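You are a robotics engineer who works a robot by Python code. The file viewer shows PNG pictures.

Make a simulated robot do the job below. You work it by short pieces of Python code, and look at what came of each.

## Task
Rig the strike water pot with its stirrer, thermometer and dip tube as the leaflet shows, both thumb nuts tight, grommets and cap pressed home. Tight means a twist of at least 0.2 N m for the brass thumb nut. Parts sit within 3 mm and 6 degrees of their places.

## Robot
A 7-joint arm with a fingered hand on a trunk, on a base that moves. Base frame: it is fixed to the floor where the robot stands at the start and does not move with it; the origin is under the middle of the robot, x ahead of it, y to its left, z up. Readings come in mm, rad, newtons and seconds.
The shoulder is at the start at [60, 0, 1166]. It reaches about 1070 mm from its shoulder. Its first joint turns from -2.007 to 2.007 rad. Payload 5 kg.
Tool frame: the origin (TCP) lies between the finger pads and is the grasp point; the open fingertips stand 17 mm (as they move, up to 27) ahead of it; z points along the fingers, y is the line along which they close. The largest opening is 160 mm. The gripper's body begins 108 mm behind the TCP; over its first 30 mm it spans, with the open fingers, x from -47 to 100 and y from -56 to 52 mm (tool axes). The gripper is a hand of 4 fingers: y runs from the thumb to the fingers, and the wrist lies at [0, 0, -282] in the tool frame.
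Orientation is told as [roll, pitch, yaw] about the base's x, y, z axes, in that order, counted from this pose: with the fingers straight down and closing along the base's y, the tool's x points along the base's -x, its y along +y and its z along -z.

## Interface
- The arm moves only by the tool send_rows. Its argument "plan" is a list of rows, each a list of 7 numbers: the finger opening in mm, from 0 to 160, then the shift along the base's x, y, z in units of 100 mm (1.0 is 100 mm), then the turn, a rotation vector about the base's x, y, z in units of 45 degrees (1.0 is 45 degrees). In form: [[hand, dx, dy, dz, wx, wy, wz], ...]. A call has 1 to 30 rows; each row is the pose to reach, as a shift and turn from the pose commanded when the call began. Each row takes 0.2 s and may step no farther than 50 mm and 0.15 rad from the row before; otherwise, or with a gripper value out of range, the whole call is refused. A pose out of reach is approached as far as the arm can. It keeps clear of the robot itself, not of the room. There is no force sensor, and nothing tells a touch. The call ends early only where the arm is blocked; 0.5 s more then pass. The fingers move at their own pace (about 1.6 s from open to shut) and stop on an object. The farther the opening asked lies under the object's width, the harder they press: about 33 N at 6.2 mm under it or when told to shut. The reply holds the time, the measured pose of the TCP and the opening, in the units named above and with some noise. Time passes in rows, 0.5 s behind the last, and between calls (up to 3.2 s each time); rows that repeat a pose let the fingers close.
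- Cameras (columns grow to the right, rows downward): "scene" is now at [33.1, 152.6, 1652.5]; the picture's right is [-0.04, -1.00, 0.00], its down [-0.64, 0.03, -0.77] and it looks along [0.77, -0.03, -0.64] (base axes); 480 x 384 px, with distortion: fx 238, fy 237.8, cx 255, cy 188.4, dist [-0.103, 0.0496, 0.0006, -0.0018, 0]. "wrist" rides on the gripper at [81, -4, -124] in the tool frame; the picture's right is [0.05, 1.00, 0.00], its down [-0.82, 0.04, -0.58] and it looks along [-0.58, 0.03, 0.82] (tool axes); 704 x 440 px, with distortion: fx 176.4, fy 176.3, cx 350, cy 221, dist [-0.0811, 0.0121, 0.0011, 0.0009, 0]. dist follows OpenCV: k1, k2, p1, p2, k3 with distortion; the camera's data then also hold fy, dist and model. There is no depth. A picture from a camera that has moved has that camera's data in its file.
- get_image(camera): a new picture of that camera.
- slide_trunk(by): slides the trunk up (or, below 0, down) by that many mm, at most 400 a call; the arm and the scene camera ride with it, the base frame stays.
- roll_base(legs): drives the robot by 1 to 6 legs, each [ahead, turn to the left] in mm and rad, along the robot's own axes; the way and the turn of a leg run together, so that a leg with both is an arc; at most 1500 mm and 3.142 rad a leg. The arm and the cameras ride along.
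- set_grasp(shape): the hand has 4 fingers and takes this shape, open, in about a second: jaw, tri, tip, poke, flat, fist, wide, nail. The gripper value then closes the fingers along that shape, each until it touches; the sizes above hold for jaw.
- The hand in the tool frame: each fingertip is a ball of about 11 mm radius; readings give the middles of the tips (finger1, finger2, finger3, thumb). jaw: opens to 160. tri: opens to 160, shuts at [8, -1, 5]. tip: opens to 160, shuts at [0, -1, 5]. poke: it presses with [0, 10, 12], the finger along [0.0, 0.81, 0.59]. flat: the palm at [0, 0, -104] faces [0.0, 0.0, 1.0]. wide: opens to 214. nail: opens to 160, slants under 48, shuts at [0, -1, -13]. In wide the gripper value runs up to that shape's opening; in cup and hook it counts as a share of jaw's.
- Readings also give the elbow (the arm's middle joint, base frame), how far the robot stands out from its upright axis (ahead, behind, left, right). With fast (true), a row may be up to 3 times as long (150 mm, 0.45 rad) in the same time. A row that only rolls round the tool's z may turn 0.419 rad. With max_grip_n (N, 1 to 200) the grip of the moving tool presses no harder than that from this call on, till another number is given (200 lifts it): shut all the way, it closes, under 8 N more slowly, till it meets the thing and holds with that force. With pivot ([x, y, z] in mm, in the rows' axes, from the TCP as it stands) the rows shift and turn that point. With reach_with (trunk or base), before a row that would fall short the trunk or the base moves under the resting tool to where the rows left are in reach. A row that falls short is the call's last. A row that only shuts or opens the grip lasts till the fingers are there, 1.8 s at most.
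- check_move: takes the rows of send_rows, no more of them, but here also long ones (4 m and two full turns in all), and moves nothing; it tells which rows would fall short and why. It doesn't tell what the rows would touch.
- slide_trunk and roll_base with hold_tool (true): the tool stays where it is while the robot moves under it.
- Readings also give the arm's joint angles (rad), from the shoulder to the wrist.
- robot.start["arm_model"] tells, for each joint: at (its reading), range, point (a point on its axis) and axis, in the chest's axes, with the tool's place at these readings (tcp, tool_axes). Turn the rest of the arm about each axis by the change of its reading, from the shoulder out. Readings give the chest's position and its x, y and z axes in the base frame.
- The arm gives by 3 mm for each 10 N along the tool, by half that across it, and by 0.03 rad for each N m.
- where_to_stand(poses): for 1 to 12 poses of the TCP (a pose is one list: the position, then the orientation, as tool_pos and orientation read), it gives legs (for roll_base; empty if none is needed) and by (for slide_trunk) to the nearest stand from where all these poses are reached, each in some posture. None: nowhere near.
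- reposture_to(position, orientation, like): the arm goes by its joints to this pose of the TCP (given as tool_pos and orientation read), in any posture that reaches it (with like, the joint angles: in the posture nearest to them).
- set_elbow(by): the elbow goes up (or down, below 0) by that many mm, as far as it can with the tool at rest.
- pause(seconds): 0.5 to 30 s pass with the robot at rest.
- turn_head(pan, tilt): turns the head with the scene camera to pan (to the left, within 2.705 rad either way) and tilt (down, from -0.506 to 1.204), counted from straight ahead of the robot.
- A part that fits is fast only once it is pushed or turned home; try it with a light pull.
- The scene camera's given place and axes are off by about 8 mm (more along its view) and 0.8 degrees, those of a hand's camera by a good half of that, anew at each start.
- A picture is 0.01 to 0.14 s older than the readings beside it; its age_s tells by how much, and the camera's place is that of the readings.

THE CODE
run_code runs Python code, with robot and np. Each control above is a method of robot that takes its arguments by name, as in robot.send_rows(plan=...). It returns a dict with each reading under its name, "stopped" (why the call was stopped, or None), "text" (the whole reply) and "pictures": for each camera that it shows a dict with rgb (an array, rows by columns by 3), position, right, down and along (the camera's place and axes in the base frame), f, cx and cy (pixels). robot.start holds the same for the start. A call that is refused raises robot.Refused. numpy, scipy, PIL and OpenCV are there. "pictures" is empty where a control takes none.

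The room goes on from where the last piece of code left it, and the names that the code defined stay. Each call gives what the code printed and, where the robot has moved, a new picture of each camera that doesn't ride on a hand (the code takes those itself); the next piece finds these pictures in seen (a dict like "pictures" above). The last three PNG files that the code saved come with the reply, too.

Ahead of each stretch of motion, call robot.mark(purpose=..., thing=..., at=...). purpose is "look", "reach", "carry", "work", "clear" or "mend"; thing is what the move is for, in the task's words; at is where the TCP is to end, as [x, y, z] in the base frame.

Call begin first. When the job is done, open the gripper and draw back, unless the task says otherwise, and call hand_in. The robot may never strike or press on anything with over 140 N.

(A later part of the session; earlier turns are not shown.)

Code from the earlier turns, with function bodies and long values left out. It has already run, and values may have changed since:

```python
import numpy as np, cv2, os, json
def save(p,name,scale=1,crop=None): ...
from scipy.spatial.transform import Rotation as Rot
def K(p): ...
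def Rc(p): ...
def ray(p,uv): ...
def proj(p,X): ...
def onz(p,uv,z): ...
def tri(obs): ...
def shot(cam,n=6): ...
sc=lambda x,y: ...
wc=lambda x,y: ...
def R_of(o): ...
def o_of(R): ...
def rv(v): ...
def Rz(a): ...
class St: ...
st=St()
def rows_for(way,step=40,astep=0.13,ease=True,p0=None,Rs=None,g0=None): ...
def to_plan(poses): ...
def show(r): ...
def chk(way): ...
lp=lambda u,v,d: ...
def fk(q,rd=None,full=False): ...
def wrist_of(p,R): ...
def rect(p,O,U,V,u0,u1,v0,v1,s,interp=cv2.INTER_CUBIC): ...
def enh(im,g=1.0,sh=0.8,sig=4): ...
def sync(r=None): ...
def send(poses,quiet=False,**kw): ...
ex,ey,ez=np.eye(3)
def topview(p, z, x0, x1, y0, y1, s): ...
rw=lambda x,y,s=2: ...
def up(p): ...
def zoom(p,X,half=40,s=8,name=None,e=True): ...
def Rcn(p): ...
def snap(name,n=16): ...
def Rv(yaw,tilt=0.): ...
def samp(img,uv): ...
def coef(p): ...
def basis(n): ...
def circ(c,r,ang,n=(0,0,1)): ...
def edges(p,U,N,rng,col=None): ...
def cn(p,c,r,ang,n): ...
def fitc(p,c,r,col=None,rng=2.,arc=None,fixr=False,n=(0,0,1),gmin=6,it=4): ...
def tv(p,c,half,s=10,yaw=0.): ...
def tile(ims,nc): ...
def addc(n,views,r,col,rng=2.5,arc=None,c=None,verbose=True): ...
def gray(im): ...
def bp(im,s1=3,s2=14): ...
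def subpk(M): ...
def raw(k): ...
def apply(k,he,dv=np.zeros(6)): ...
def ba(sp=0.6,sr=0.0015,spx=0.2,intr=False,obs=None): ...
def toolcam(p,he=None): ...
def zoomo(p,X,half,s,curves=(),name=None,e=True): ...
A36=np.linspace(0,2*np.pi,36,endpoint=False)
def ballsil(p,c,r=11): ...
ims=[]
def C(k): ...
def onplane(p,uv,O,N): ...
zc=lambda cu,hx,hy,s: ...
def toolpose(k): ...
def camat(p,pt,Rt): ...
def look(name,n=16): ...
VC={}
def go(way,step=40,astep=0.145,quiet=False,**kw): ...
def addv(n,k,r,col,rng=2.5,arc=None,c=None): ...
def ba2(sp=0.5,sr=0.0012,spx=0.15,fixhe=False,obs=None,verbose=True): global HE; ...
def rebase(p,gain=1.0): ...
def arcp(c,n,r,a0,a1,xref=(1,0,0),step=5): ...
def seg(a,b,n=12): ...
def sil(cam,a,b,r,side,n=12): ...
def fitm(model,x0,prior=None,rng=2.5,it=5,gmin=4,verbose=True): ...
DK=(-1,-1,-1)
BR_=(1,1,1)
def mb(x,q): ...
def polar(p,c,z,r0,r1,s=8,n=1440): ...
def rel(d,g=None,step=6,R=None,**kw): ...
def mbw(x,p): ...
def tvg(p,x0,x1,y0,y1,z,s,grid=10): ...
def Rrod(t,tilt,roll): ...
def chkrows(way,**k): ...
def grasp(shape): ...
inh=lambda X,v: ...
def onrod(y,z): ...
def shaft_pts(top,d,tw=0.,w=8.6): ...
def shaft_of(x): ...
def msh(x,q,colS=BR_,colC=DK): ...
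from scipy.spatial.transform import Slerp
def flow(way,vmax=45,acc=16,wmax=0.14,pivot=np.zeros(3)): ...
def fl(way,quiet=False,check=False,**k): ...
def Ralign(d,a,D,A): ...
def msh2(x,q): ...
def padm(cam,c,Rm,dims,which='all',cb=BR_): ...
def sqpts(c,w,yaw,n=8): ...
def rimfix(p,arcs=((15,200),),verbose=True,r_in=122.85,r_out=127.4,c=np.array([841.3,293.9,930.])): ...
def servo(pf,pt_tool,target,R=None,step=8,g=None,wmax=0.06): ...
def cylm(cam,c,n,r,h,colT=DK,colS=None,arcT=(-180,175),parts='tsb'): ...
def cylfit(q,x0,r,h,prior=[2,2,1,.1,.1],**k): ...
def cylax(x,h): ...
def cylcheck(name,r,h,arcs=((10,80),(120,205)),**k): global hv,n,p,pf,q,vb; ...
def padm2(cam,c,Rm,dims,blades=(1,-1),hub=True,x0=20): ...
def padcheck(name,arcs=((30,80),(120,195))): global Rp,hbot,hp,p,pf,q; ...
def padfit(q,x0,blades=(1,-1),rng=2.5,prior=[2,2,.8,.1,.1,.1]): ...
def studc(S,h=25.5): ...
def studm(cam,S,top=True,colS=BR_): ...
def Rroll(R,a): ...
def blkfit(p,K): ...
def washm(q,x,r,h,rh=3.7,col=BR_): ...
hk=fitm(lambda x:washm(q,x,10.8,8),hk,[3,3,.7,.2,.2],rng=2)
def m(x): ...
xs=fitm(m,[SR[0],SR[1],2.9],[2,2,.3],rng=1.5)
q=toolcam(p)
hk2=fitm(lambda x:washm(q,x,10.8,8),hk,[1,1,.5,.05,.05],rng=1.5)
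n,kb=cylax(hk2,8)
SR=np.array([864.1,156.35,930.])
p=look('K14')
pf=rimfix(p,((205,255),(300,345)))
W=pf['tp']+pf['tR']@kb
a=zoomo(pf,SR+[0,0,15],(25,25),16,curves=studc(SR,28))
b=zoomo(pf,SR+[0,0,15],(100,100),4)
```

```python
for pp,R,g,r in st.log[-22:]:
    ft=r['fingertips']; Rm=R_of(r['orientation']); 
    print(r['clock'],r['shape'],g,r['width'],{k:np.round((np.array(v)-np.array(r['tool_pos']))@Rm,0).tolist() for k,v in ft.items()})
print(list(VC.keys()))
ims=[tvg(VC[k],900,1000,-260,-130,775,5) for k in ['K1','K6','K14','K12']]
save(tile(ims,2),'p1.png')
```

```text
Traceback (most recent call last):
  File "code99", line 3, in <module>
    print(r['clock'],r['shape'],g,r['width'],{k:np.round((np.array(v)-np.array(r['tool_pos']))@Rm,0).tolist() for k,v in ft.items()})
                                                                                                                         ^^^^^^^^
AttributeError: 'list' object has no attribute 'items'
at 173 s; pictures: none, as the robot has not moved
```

```python
print(st.last.keys())
def tips(r=None):
    r=st.last if r is None else r
    Rm=R_of(r['orientation']); return np.round((np.array(r['fingertips'])-np.array(r['tool_pos']))@Rm,0)
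for pp,R,g,r in st.log[-22:]:
    print(r['clock'],r['shape'],g,r['width'],tips(r).tolist())
print(list(VC.keys()))
ims=[tvg(VC[k],900,1000,-260,-130,775,5) for k in ['K1','K6','K14','K12']]
save(tile(ims,2),'p1.png')
```

```text
dict_keys(['stopped', 'text', 'clock', 'tool_pos', 'orientation', 'width', 'shape', 'fingertips', 'joint angles', 'elbow', "joints allow a turn about the tool's z of", 'trunk travel left (down, up)', 'robot x, y, heading', 'stands out', 'chest position', 'chest axes', 'head pan, tilt', 'pictures'])
129.7 tip 32 32.0 [[-99.0, -866.0, 780.0], [-201.0, -866.0, 759.0], [-118.0, -923.0, 776.0], [-255.0, -850.0, 762.0]]
131.6 tip 0 20.1 [[-114.0, -885.0, 750.0], [-213.0, -886.0, 739.0], [-134.0, -941.0, 745.0], [-253.0, -874.0, 741.0]]
132.9 tip 0 20.1 [[-129.0, -861.0, 774.0], [-212.0, -867.0, 772.0], [-148.0, -917.0, 772.0], [-253.0, -855.0, 773.0]]
136.4 tip 0 20.0 [[-516.0, -700.0, 968.0], [-597.0, -698.0, 967.0], [-539.0, -755.0, 967.0], [-636.0, -682.0, 969.0]]
137.5 tip 0 20.0 [[-485.0, -704.0, 970.0], [-567.0, -703.0, 971.0], [-508.0, -759.0, 970.0], [-606.0, -688.0, 973.0]]
138.9 tip 0 20.0 [[-485.0, -704.0, 959.0], [-567.0, -702.0, 959.0], [-508.0, -759.0, 958.0], [-606.0, -687.0, 961.0]]
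140.9 tip 0 20.0 [[-488.0, -702.0, 864.0], [-570.0, -700.0, 865.0], [-511.0, -757.0, 864.0], [-608.0, -685.0, 867.0]]
143.1 jaw 160 159.6 [[-491.0, -704.0, 982.0], [-503.0, -731.0, 981.0], [-514.0, -759.0, 980.0], [-671.0, -662.0, 987.0]]
147.7 nail 32 32.2 [[-647.0, -89.0, 829.0], [-669.0, 11.0, 826.0], [-708.0, -83.0, 828.0], [-664.0, 66.0, 829.0]]
149.3 nail 32 32.2 [[-646.0, -112.0, 782.0], [-667.0, -11.0, 782.0], [-706.0, -106.0, 780.0], [-663.0, 44.0, 785.0]]
149.7 nail 32 32.2 [[-646.0, -113.0, 780.0], [-667.0, -13.0, 780.0], [-706.0, -107.0, 778.0], [-663.0, 42.0, 783.0]]
151.0 nail 0 15.8 [[-646.0, -110.0, 778.0], [-667.0, -4.0, 781.0], [-705.0, -101.0, 774.0], [-663.0, 34.0, 782.0]]
151.8 nail 0 14.7 [[-649.0, -107.0, 765.0], [-672.0, -10.0, 776.0], [-709.0, -101.0, 764.0], [-669.0, 26.0, 779.0]]
153.1 nail 0 14.3 [[-644.0, -88.0, 787.0], [-667.0, -2.0, 802.0], [-705.0, -94.0, 791.0], [-664.0, 35.0, 804.0]]
158.1 nail 0 0.1 [[-233.0, -842.0, 953.0], [-319.0, -888.0, 962.0], [-222.0, -901.0, 954.0], [-338.0, -890.0, 963.0]]
160.4 nail 100 99.6 [[-46.0, -849.0, 1048.0], [-112.0, -876.0, 1027.0], [-47.0, -908.0, 1048.0], [-234.0, -873.0, 1029.0]]
162.6 nail 32 32.4 [[-149.0, -785.0, 811.0], [-251.0, -784.0, 809.0], [-167.0, -843.0, 813.0], [-303.0, -768.0, 812.0]]
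164.3 nail 29 29.3 [[-170.0, -784.0, 784.0], [-274.0, -778.0, 782.0], [-191.0, -839.0, 785.0], [-323.0, -760.0, 783.0]]
166.0 nail 0 13.4 [[-189.0, -776.0, 785.0], [-285.0, -772.0, 796.0], [-205.0, -832.0, 788.0], [-320.0, -760.0, 797.0]]
171.0 nail 0 12.8 [[46.0, -710.0, 1070.0], [-41.0, -753.0, 1082.0], [44.0, -771.0, 1072.0], [-77.0, -760.0, 1082.0]]
171.9 nail 0 12.8 [[42.0, -713.0, 1057.0], [-44.0, -757.0, 1068.0], [40.0, -775.0, 1058.0], [-81.0, -763.0, 1068.0]]
173.3 nail 0 12.8 [[45.0, -715.0, 1035.0], [-41.0, -759.0, 1047.0], [43.0, -776.0, 1037.0], [-78.0, -765.0, 1047.0]]
['T1', 'T2', 'T3', 'W0', 'W1', 'W2', 'W3', 'W4', 'W5', 'B1', 'B2', 'B3', 'B4', 'B5', 'B6', 'B7', 'B8', 'B9', 'B10', 'B11', 'S1', 'S2', 'S3', 'S4', 'S5', 'S6', 'S7', 'S8', 'S9', 'P1', 'P2', 'P3', 'P4', 'P5', 'P6', 'P7', 'P8', 'P9', 'P10', 'V1', 'V2', 'V3', 'V4', 'V5', 'V6', 'Q1', 'Q2', 'Q3', 'Q4', 'Q5', 'Q6', 'Q7', 'Q8', 'K1', 'K2', 'K3', 'K4', 'K5', 'K6', 'K7', 'K8', 'K9', 'K10', 'K11', 'K12', 'K13', 'K14']
at 173 s; pictures: p1.png
```

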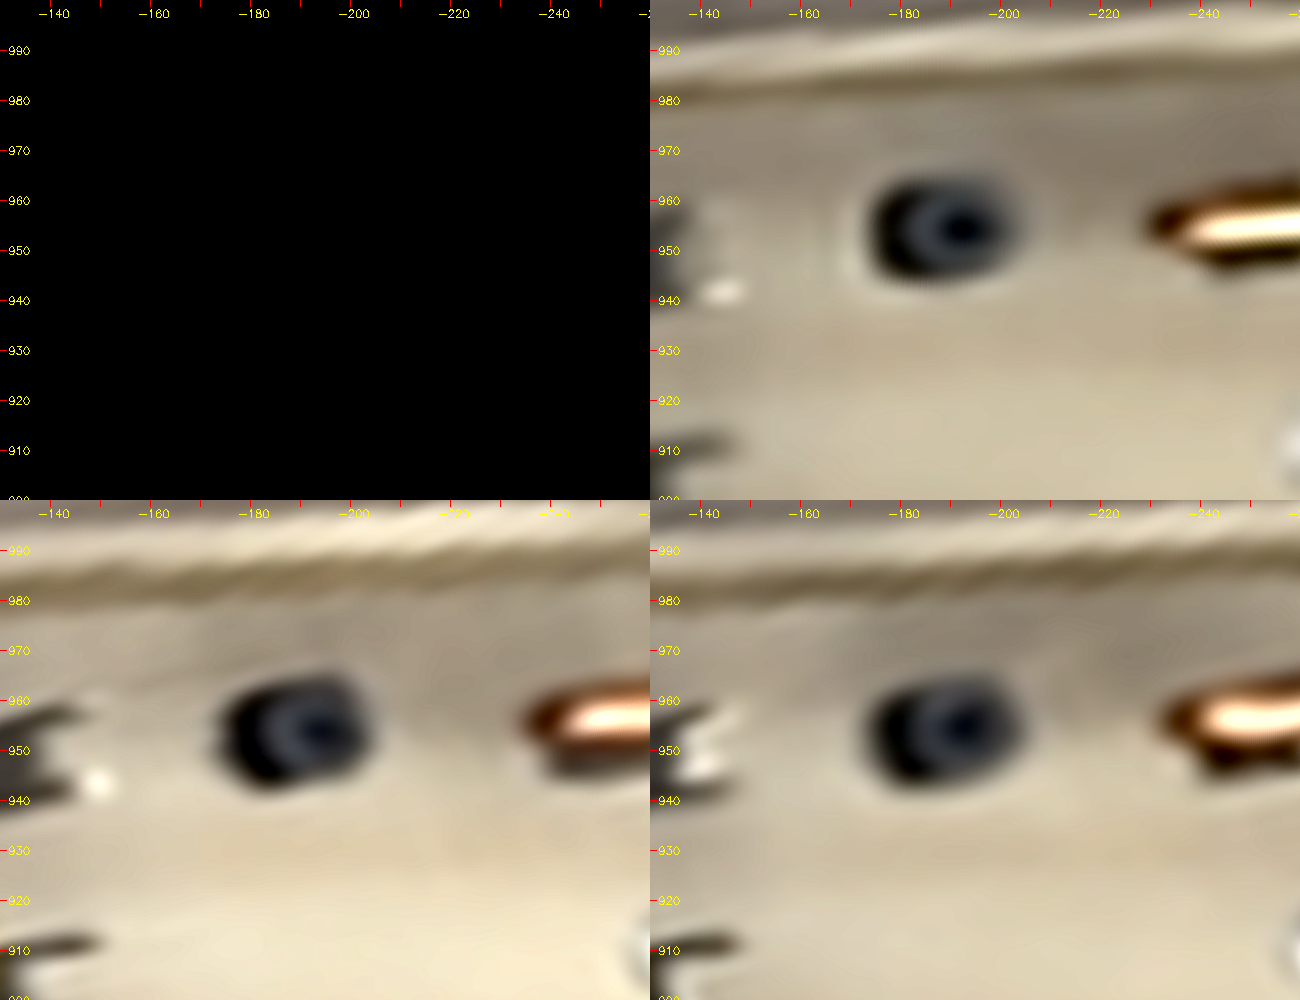

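```python
for pp,R,g,r in st.log[-24:]:
    print(r['clock'],r['shape'],g,r['width'],r['fingertips'])
for k in VC: 
    if k in('T1','T2','T3','S1','S3','S5','K1','K6','K7','Q1','Q2','P1','V1'): print(k,np.round(VC[k]['position']),np.round(VC[k]['along'],2))
ims=[tvg(VC[k],640,1010,-470,50,770,2.2) for k in ['K6','Q1']]
save(ims[0],'p1.png'); save(ims[1],'p2.png'); save(up(VC['Q2']),'p3.png',2)
```

```text
124.2 jaw 44 43.8 [[30.4, 32.7, 5.8], [-0.4, 32.9, 6.4], [-30.0, 32.4, 5.8], [0.3, -34.4, 4.3]]
128.4 tip 32 31.9 [[29.8, 124.0, -14.5], [0.4, 25.4, 5.9], [-30.3, 122.8, -13.0], [-0.2, -28.9, 3.7]]
129.7 tip 32 32.0 [[30.1, 124.4, -15.4], [0.3, 27.3, 5.3], [-30.3, 122.8, -13.0], [-0.2, -28.9, 3.7]]
131.6 tip 0 20.1 [[29.4, 113.9, -6.3], [-0.2, 19.8, 5.4], [-29.8, 111.3, -4.0], [-1.0, -22.0, 4.3]]
132.9 tip 0 20.1 [[30.0, 98.0, 2.9], [-0.2, 19.8, 5.4], [-29.7, 95.6, 3.6], [-1.0, -22.0, 4.3]]
136.4 tip 0 20.0 [[29.8, 95.7, 4.8], [-0.2, 19.8, 5.4], [-29.9, 95.6, 3.7], [-1.0, -22.0, 4.3]]
137.5 tip 0 20.0 [[29.8, 95.7, 4.8], [-0.2, 19.8, 5.4], [-29.9, 95.6, 3.7], [-1.0, -22.0, 4.3]]
138.9 tip 0 20.0 [[29.8, 95.7, 4.8], [-0.2, 19.8, 5.4], [-29.9, 95.6, 3.7], [-1.0, -22.0, 4.3]]
140.9 tip 0 20.0 [[29.8, 95.7, 4.8], [-0.2, 19.8, 5.4], [-29.9, 95.6, 3.7], [-1.0, -22.0, 4.3]]
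143.1 jaw 160 159.6 [[29.7, 90.6, 5.8], [0.3, 89.5, 5.4], [-30.2, 90.3, 5.6], [-0.5, -92.7, 3.6]]
147.7 nail 32 32.2 [[30.1, 124.3, -15.3], [0.2, 25.9, -12.2], [-30.6, 122.8, -14.2], [0.0, -29.4, -14.7]]
149.3 nail 32 32.2 [[30.1, 124.3, -15.3], [0.2, 25.9, -12.2], [-30.2, 123.2, -12.9], [0.0, -29.4, -14.7]]
149.7 nail 32 32.2 [[30.1, 124.3, -15.3], [0.2, 25.9, -12.2], [-30.2, 123.2, -12.9], [0.0, -29.4, -14.7]]
151.0 nail 0 15.8 [[29.8, 121.2, -12.4], [0.2, 17.5, -12.9], [-29.7, 117.6, -8.2], [0.6, -21.5, -13.8]]
151.8 nail 0 14.7 [[31.0, 111.3, -3.5], [0.1, 16.2, -12.1], [-29.9, 109.4, -3.2], [-0.1, -20.8, -13.4]]
153.1 nail 0 14.3 [[29.9, 100.5, 1.7], [0.1, 16.2, -12.1], [-29.9, 111.1, -2.9], [-0.1, -20.8, -13.4]]
158.1 nail 0 0.1 [[30.1, 99.0, 1.9], [-0.4, 7.1, -11.1], [-29.9, 99.9, 0.5], [0.6, -11.9, -13.3]]
160.4 nail 100 99.6 [[29.5, 124.5, -15.4], [0.1, 59.2, 5.8], [-30.3, 125.2, -14.8], [0.4, -62.2, 3.7]]
162.6 nail 32 32.4 [[31.2, 122.5, -13.4], [0.0, 25.8, -11.6], [-29.6, 123.7, -15.1], [-0.4, -28.5, -14.0]]
164.3 nail 29 29.3 [[29.8, 124.3, -14.4], [-0.2, 24.6, -12.7], [-29.6, 123.7, -15.1], [-0.2, -27.3, -13.8]]
166.0 nail 0 13.4 [[29.9, 107.9, -2.1], [-0.1, 16.1, -12.2], [-29.2, 111.5, -5.0], [-0.1, -21.2, -13.0]]
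171.0 nail 0 12.8 [[29.6, 108.3, -1.2], [-0.1, 16.1, -12.2], [-30.1, 95.8, 4.1], [-0.1, -21.2, -13.0]]
171.9 nail 0 12.8 [[29.6, 108.3, -1.2], [-0.1, 16.1, -12.2], [-30.1, 95.8, 4.1], [-0.1, -21.2, -13.0]]
173.3 nail 0 12.8 [[29.6, 108.3, -1.2], [-0.1, 16.1, -12.2], [-30.1, 95.8, 4.1], [-0.1, -21.2, -13.0]]
T1 [ 804.  -46. 1092.] [ 0.57  0.03 -0.82]
T2 [ 787. -277. 1051.] [ 0.55 -0.17 -0.82]
T3 [ 629. -378. 1010.] [ 0.57  0.03 -0.82]
S1 [ 902. -184. 1002.] [ 0.26  0.19 -0.95]
S3 [ 908. -181.  938.] [ 0.26  0.19 -0.95]
S5 [ 930.  155. 1072.] [ 0.07 -0.81 -0.57]
P1 [ 887. -112.  939.] [-0.09 -0.57 -0.82]
V1 [ 685. -203.  956.] [ 0.03 -0.57 -0.82]
Q1 [882.  59. 942.] [-0.11 -0.57 -0.82]
Q2 [884.  62. 917.] [-0.1  -0.57 -0.82]
K1 [753. -21. 941.] [-0.57  0.02 -0.82]
K6 [ 877.  234. 1161.] [ 0.01 -0.57 -0.82]
K7 [846. 103. 924.] [-0.15 -0.55 -0.82]
at 173 s; pictures: p1.png, p2.png, p3.png
```

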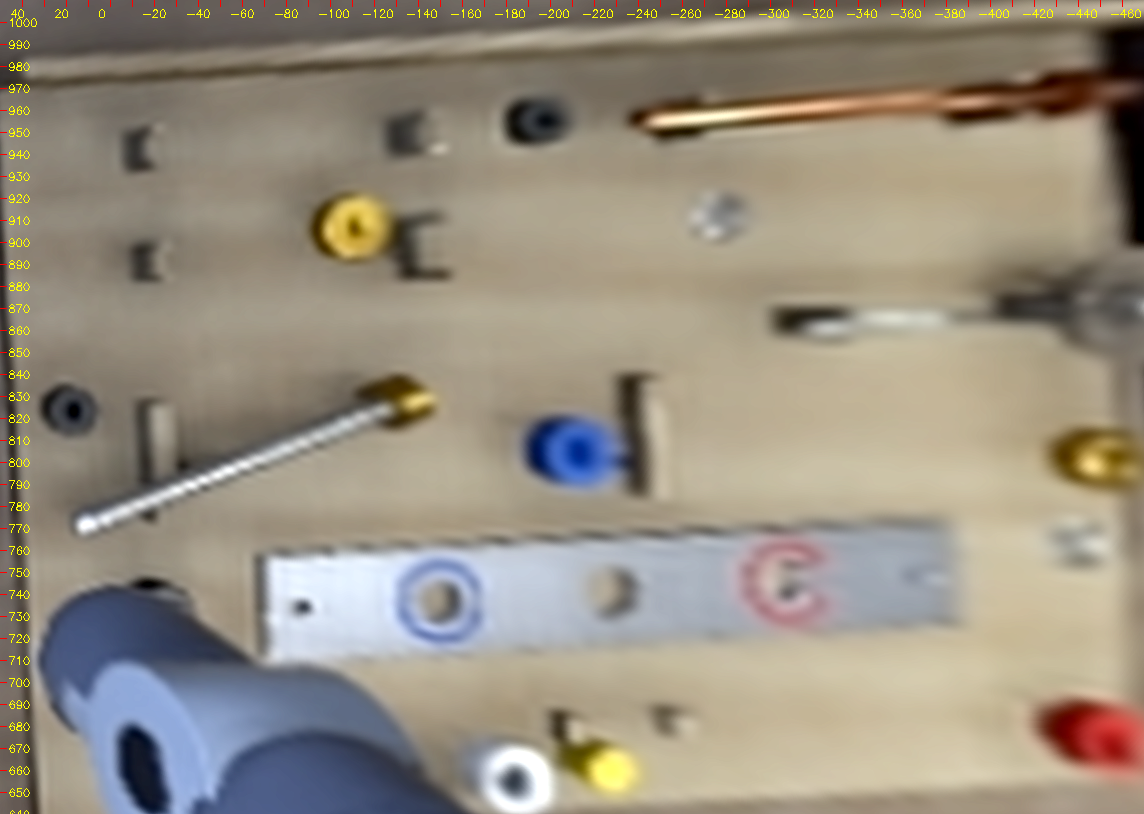

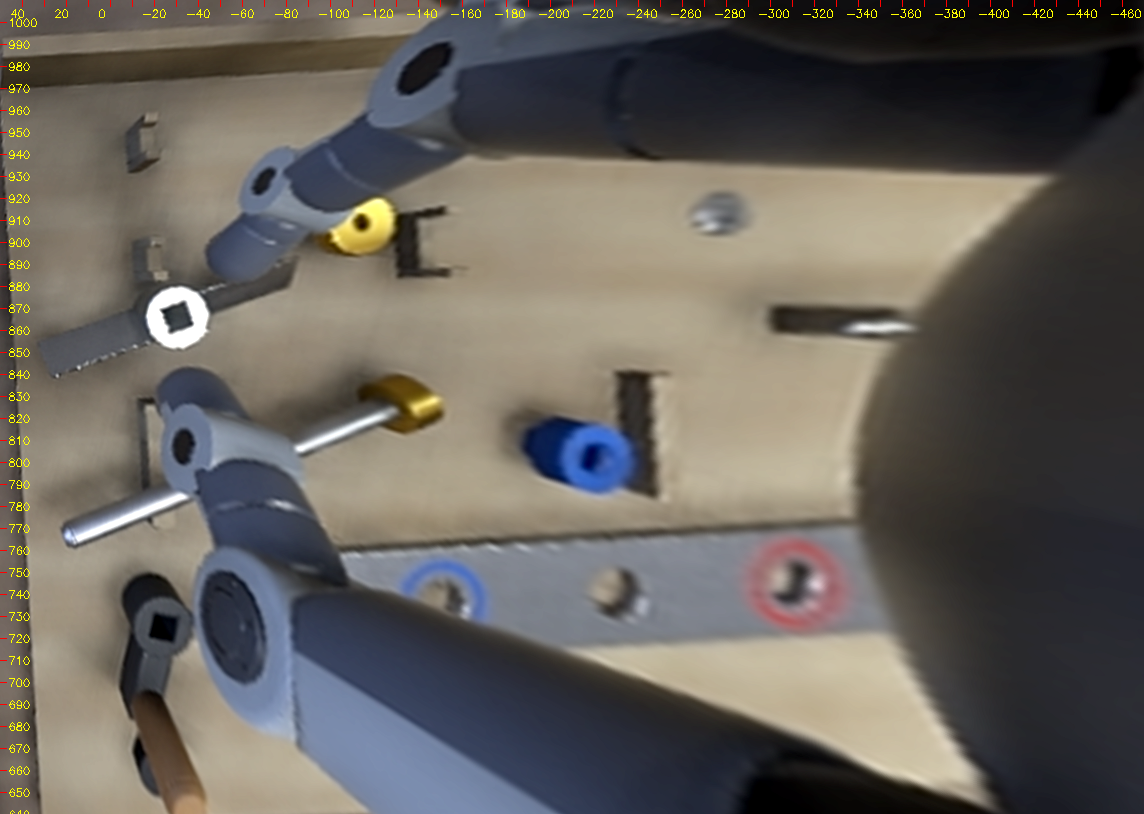

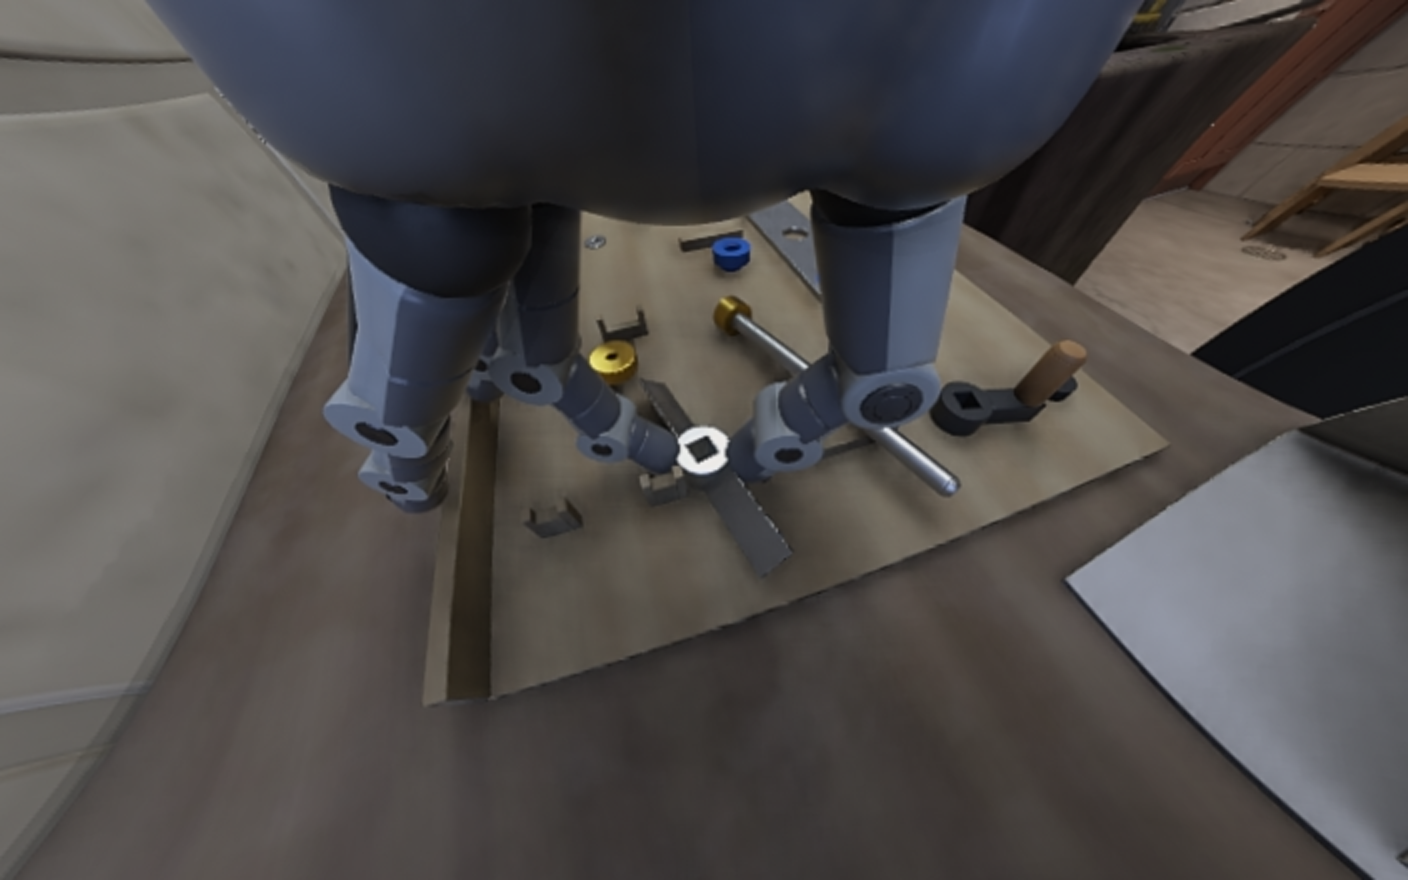

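```python
robot.mark(purpose='clear',thing='rubber washer on right stud',at=[864,156,985])
p0=st.p.copy(); R0_=st.R.copy()
send([(p0+[0,0,-2.5],R0_,0),(p0+[0,0,-2.5],R0_,34),(p0+[0,0,-1.5],R0_,34),(p0+[0,0,12],R0_,34),(p0+[0,0,36],R0_,40)])
p=look('K15',8)
a=zoomo(p,SR+[0,0,10],(40,40),10)
save(a,'p1.png')
Rd=Rroll(Rv(-3.5),0.22); print(Rd)
TH=np.array([0,-88,3.8])
print(np.array([955,-192,805])-Rd@TH, np.linalg.norm(wrist_of(np.array([955,-192,786])-Rd@TH,Rd)-[259,-15,1166]))
```

```text
t 175.7 pos [865.2, 157.2, 976.8] ori [-0.116, 0.049, -1.403] w 38.3 err [1.01 0.72 3.42] stopped None q [-0.307, 0.775, 0.065, 1.306, -0.379, 1.386, -0.311]
K15 tool [865.75 156.03 976.97] -cmd [ 1.57 -0.45  3.59] rot err [-0.  0. -0.] w 38.3
[[ 0.94 -0.34 -0.08]
 [-0.35 -0.91 -0.2 ]
 [ 0.    0.22 -0.98]]
[ 925.17 -271.65  827.91] 720.6364331372647
at 176 s; pictures: scene, p1.png
```

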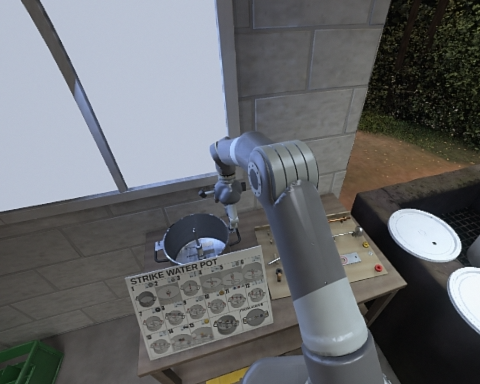

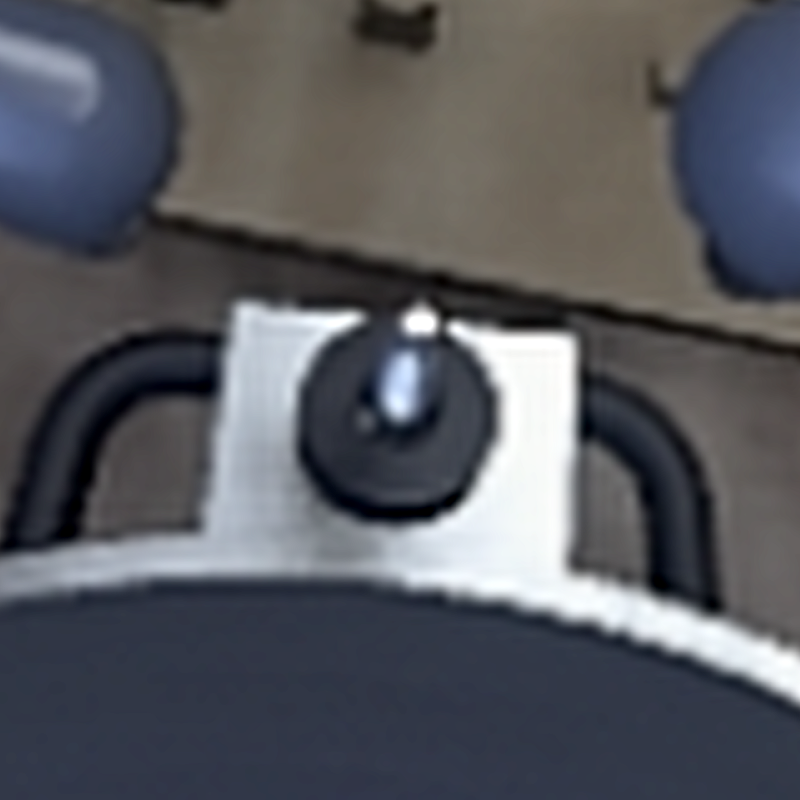

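```python
pf=rimfix(p,((205,255),(300,345)),verbose=False)
def m(x):
    c=np.array([x[0],x[1],930+x[2]]); b=np.array([x[0],x[1],930.]); xr=pf['position']-c
    return [(pf,arcp(c,ez,x[3],85,140,xr,8),BR_,c),(pf,arcp(c,ez,x[3],-140,-85,xr,8),BR_,c),(pf,arcp(b,ez,x[3],-70,70,xr,8),BR_,c),(pf,arcp(c,ez,x[3],-50,50,xr,8),DK,c)]
fitm(m,[864.1,156.35,6,10.8],[1,1,3,1],rng=2)
robot.mark(purpose='reach',thing='second rubber washer',at=[925,-272,831])
T=np.array([955,-192,808])-Rd@TH
Rm=Slerp([0,1],Rot.from_matrix([st.R,Rd]))
fl([([885,40,975],Rm(0.3).as_matrix(),100),(T+[-8,45,70],Rm(0.85).as_matrix(),150),(T,Rd,150)],check=True)
p=look('K16'); save(up(p),'p1.png',2); print(st.last['fingertips'])
```

```text
x [864.189, 155.992, 6.99, 10.849] sd [0.06, 0.14, 0.35, 0.07]
  res ['-0.01/0.10(7/7)', '-0.01/0.07(7/7)', '-0.01/0.12(18/18)', '-0.02/0.25(13/13)']
t 179.7 pos [925.6, -270.2, 832.9] ori [0.217, -0.003, 2.784] w 149.8 err [0.43 1.45 1.99] stopped None q [-0.058, 1.196, -0.51, 1.016, -0.031, 1.204, 1.189]
K16 tool [ 925.83 -271.84  832.97] -cmd [ 0.66 -0.19  2.06] rot err [0. 0. 0.] w 149.8
[[30.2, 125.1, -14.9], [0.1, 85.3, 7.1], [-29.8, 125.2, -15.1], [-0.4, -87.0, 3.5]]
at 180 s; pictures: scene, p1.png
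```

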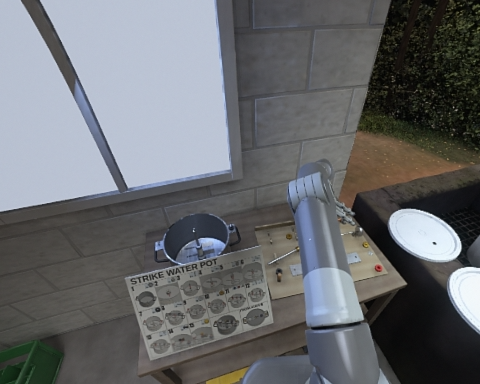

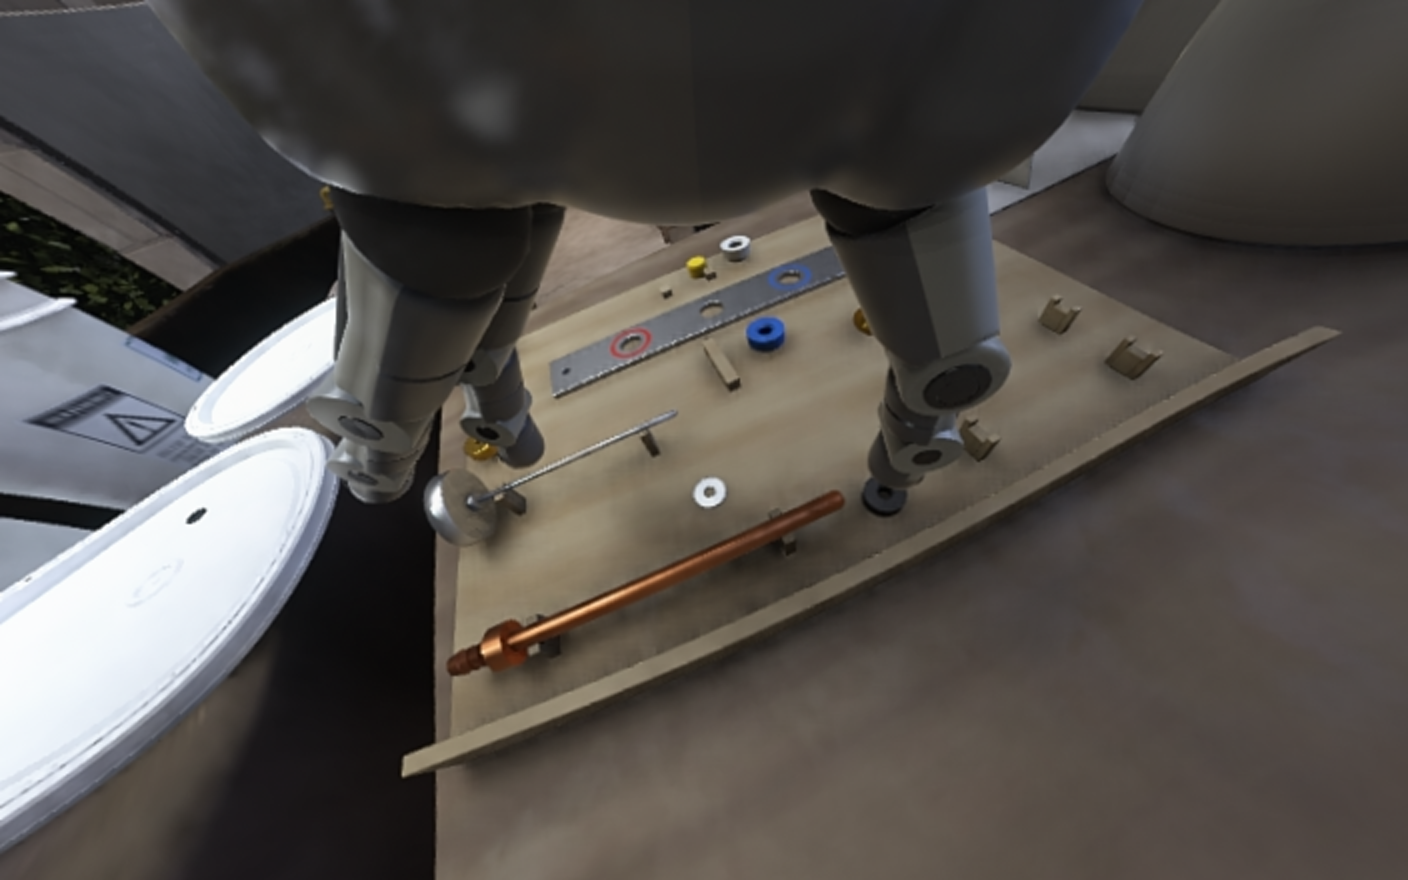

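```python
def wm(cams,x,h=7,r=10.8):
    o=[]
    for cam in cams:
        b=np.array([x[0],x[1],x[2]]); c=b+[0,0,h]; xr=cam['position']-c
        o+=[(cam,arcp(b,ez,r,-80,80,xr,8),BR_,c)]
        if cam['name']!='K16': o+=[(cam,arcp(c,ez,r,100,260,xr,8),BR_,c)]
        else: o+=[(cam,arcp(c,ez,r,-120,-85,xr,8),BR_,c)]
    return o
x2=fitm(lambda x:wm([p],x),[955,-192,767],[3,3,.1])
x2b=fitm(lambda x:wm([p,VC['K6'],VC['K12'],VC['K15']],x),[955,-192,767],[3,3,3])
a=zoomo(p,x2+[0,0,7],(40,35),10,curves=[circ(x2,10.8,A36),(circ(x2+[0,0,7],3.8,A36[::3]),(255,0,0))])
c,r,e,f,E=fitc(p,[913.3,-279.5,769],9.5,DK); print(c,r,e,f)
b=zoomo(p,c,(40,35),10,curves=[circ(c,r,A36)])
save(tile([a,b],2),'p1.png')
save(tvg(p,760,1000,-470,-100,769,3.5),'p2.png')
```

```text
x [954.573, -190.562, 767.007] sd [0.08, 0.09, 0.1]
  res ['-0.02/0.10(21/21)', '-0.06/0.10(5/5)']
x [954.951, -191.273, 768.914] sd [0.07, 0.08, 0.1]
  res ['-0.06/0.14(21/21)', '0.22/0.07(5/5)', '-0.09/0.08(21/21)', '0.57/0.35(21/21)', '0.13/0.17(21/21)', '-0.07/0.22(21/21)', '0.10/0.11(21/21)', '-0.11/0.16(21/21)']
[ 912.33 -278.63  769.  ] 9.676445770248417 0.12812452351008635 1.0
at 180 s; pictures: p1.png, p2.png
```

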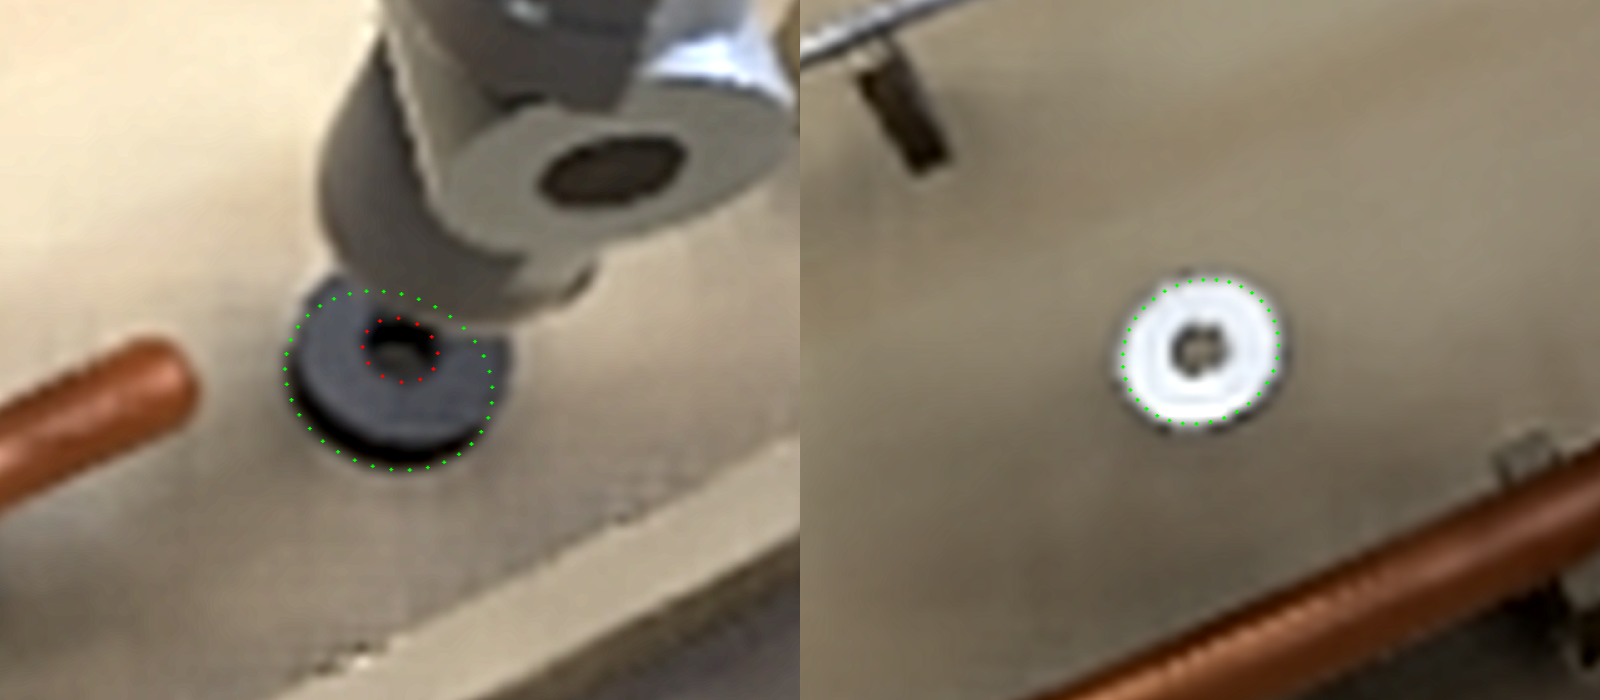

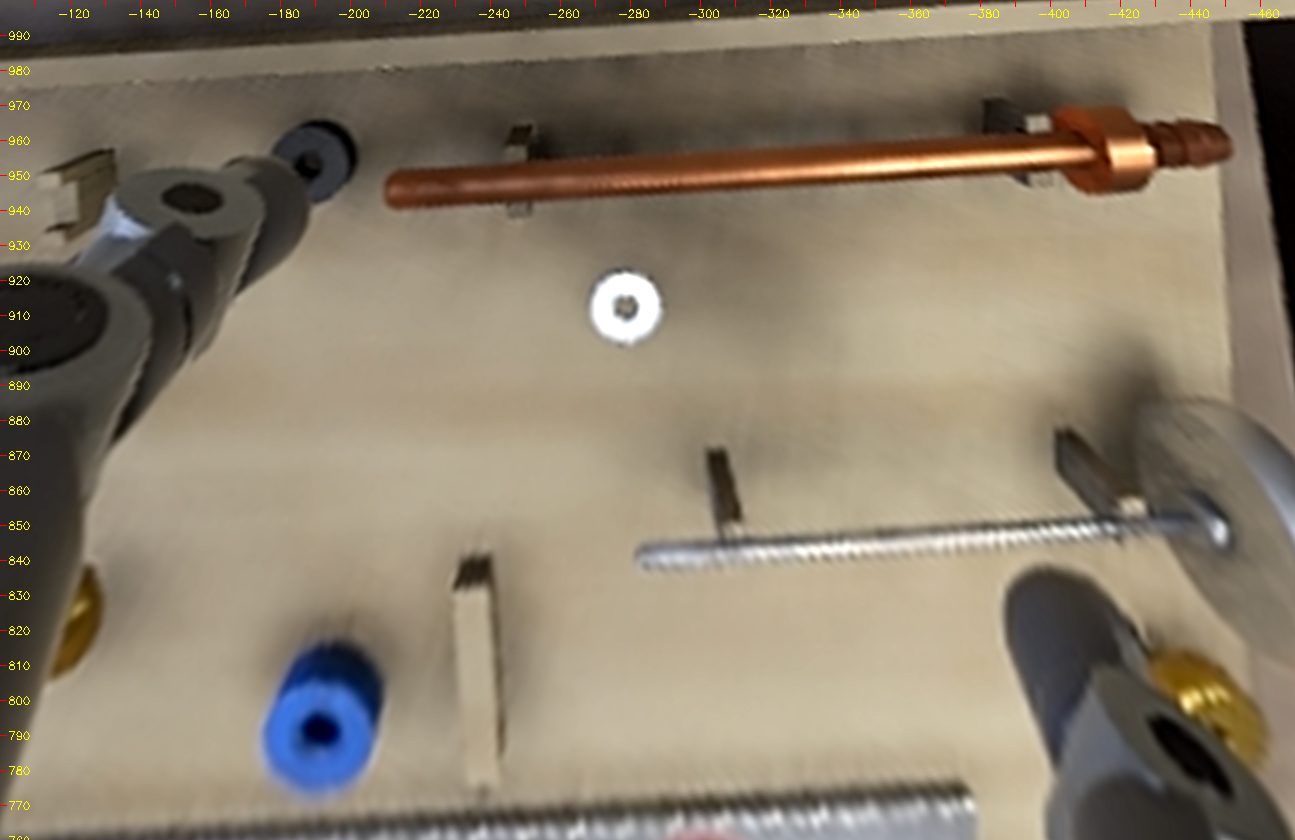

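```python
TH=np.array([-0.2,-87.3,3.6]); print(p['tp']+p['tR']@TH)
robot.mark(purpose='reach',thing='second rubber washer',at=[925,-271,808])
servo(p,TH,[954.8,-191.4,785.0],step=8)
p=look('K17'); print(p['tp']+p['tR']@TH, st.last['fingertips'])
x2=fitm(lambda x:wm([dict(p,name='K16')],x),[954.8,-191.2,768],[3,3,.1])
zoomo(p,x2+[0,0,12],(45,40),10,curves=[circ(x2,10.8,A36)],name='p1.png');
```

```text
[ 955.22 -192.64  810.65]
t 180.8 pos [926.1, -271.7, 811.3] ori [0.204, 0.001, 2.788] w 149.8 err [ 1.36 -1.3   6.03] stopped None q [-0.047, 1.227, -0.494, 1.011, -0.007, 1.169, 1.192]
K17 tool [ 925.11 -271.45  810.96] -cmd [ 0.36 -1.05  5.69] rot err [ 0.02 -0.01  0.  ] w 149.8
[ 954.31 -191.87  789.76] [[30.2, 125.1, -14.9], [0.1, 85.3, 7.1], [-29.8, 125.2, -15.1], [-0.4, -87.0, 3.5]]
x [954.838, -191.498, 768.008] sd [0.09, 0.09, 0.1]
  res ['-0.03/0.13(21/21)', '-0.41/0.13(2/5)']
at 181 s; pictures: scene, p1.png
```

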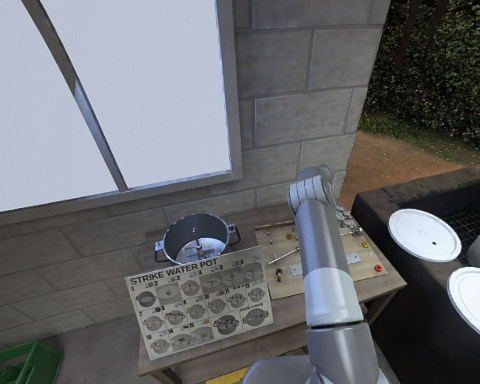

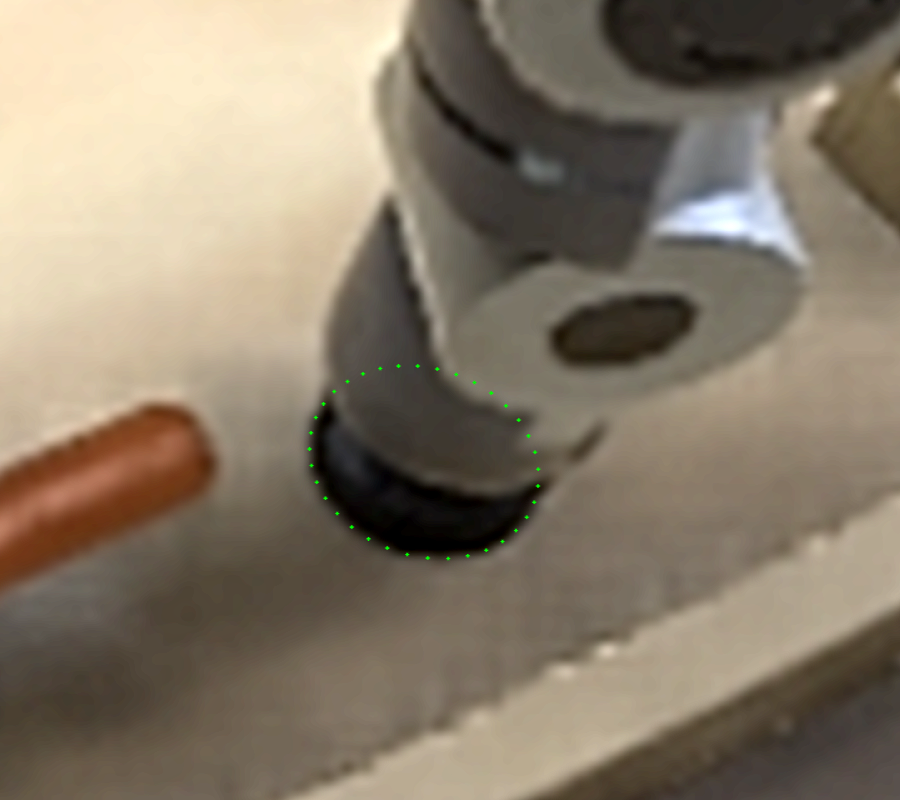

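```python
robot.mark(purpose='work',thing='second rubber washer, slide it clear of the lip',at=[908,-271,810])
rel([-17,0,0.8],step=6)
p=look('K18'); print(p['tp']+p['tR']@TH, st.last['fingertips'])
x2=fitm(lambda x:wm([dict(p,name='K16')],x),[940,-191.2,768],[5,5,.1],rng=4)
zoomo(p,x2+[0,0,12],(45,40),10,curves=[circ(x2,10.8,A36)],name='p1.png');
```

```text
t 181.9 pos [911.8, -269.3, 810.7] ori [0.204, 0.002, 2.778] w 152.5 err [4.06 1.1  4.63] stopped None q [-0.065, 1.183, -0.494, 1.11, 0.014, 1.101, 1.208]
K18 tool [ 910.83 -269.24  810.36] -cmd [3.08 1.16 4.29] rot err [ 0.01 -0.01 -0.  ] w 152.5
[ 940.77 -189.93  789.18] [[30.2, 125.1, -14.9], [0.1, 85.3, 7.1], [-29.8, 125.2, -15.1], [0.1, -89.9, 3.2]]
x [938.449, -195.412, 768.0] sd [0.44, 0.69, 0.1]
  res ['0.00/0.00(0/21)', '0.04/0.34(5/5)']
at 182 s; pictures: scene, p1.png
```

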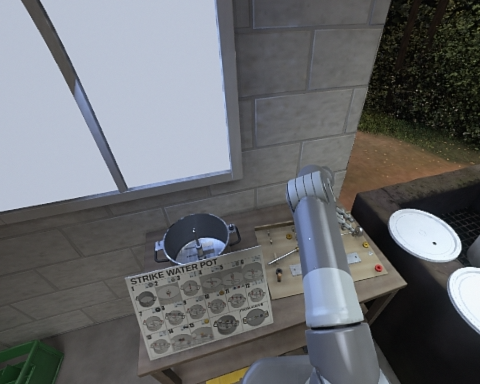

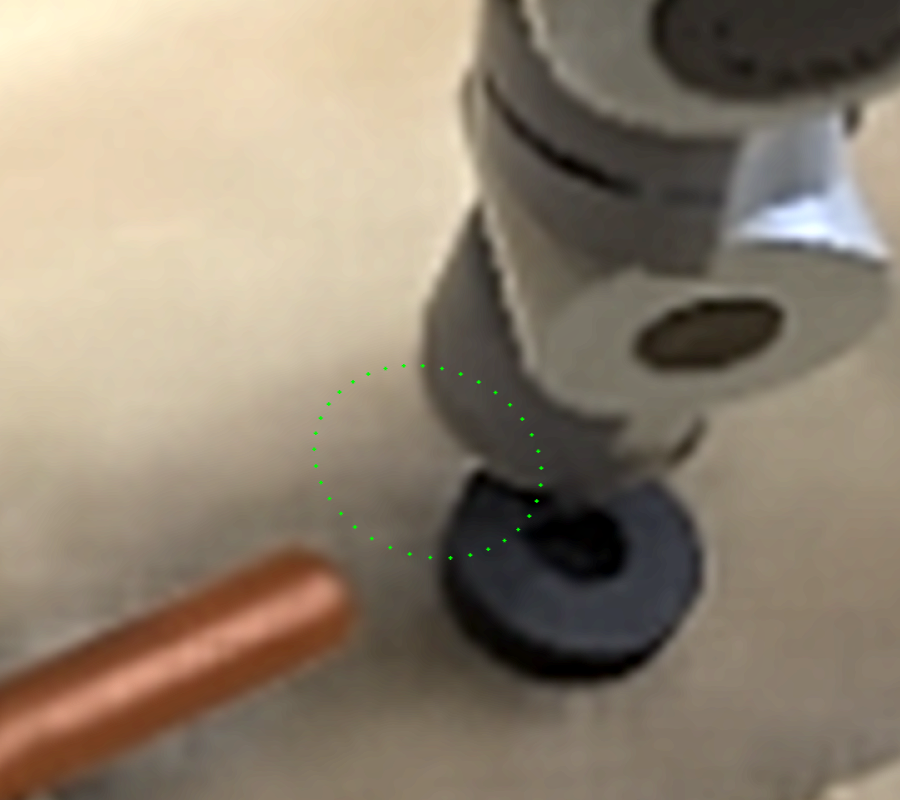

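```python
x2=fitm(lambda x:wm([dict(p,name='K16')],x),[953,-191.2,768],[5,5,.1],rng=3)
q=toolcam(VC['K16'])
for xx in (0,6):
    pass
def side(q,xx,y0,y1,z0,z1,s=12):
    im=np.ascontiguousarray(enh(rect(q,np.array([xx,0,0.]),-ey,-ez,-y1,-y0,-z1,-z0,s,cv2.INTER_LANCZOS4),0.9,0.3,s*.8))
    for y in range(int(np.ceil(y0/5))*5,int(y1),5):
        u=int(round((y1-y)*s)); cv2.line(im,(u,0),(u,6),(255,0,0),1); cv2.putText(im,str(y),(u-12,17),0,0.36,(255,255,0),1)
    for z in range(int(np.ceil(z0/5))*5,int(z1),5):
        v=int(round((z-z0)*s)); cv2.line(im,(0,v),(6,v),(255,0,0),1); cv2.putText(im,str(z),(8,v+4),0,0.36,(255,255,0),1)
    return im
a=side(q,5,-125,-65,-35,30); b=side(toolcam(VC['K15']),5,-70,-10,-45,20)
save(tile([a,b],2),'p1.png')
a=zoomo(q,TH,(25,25),16,curves=[circ(TH,11,A36,q['position']-TH)])
q15=toolcam(VC['K15']); T15=np.array(st.log[-5][3]['fingertips'][3]); print(T15,[ (l[3]['clock'],l[3]['fingertips'][3]) for l in st.log[-6:]])
b=zoomo(q15,T15,(25,25),16)
save(tile([a,b],2),'p2.png')
```

```text
x [954.335, -191.411, 767.996] sd [0.07, 0.08, 0.1]
  res ['-0.01/0.09(21/21)', '-0.02/0.24(4/5)']
[ -0.1 -21.2 -13. ] [(171.9, [-0.1, -21.2, -13.0]), (173.3, [-0.1, -21.2, -13.0]), (175.7, [-0.6, -33.0, -13.9]), (179.7, [-0.4, -87.0, 3.5]), (180.8, [-0.4, -87.0, 3.5]), (181.9, [0.1, -89.9, 3.2])]
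at 182 s; pictures: p1.png, p2.png
```

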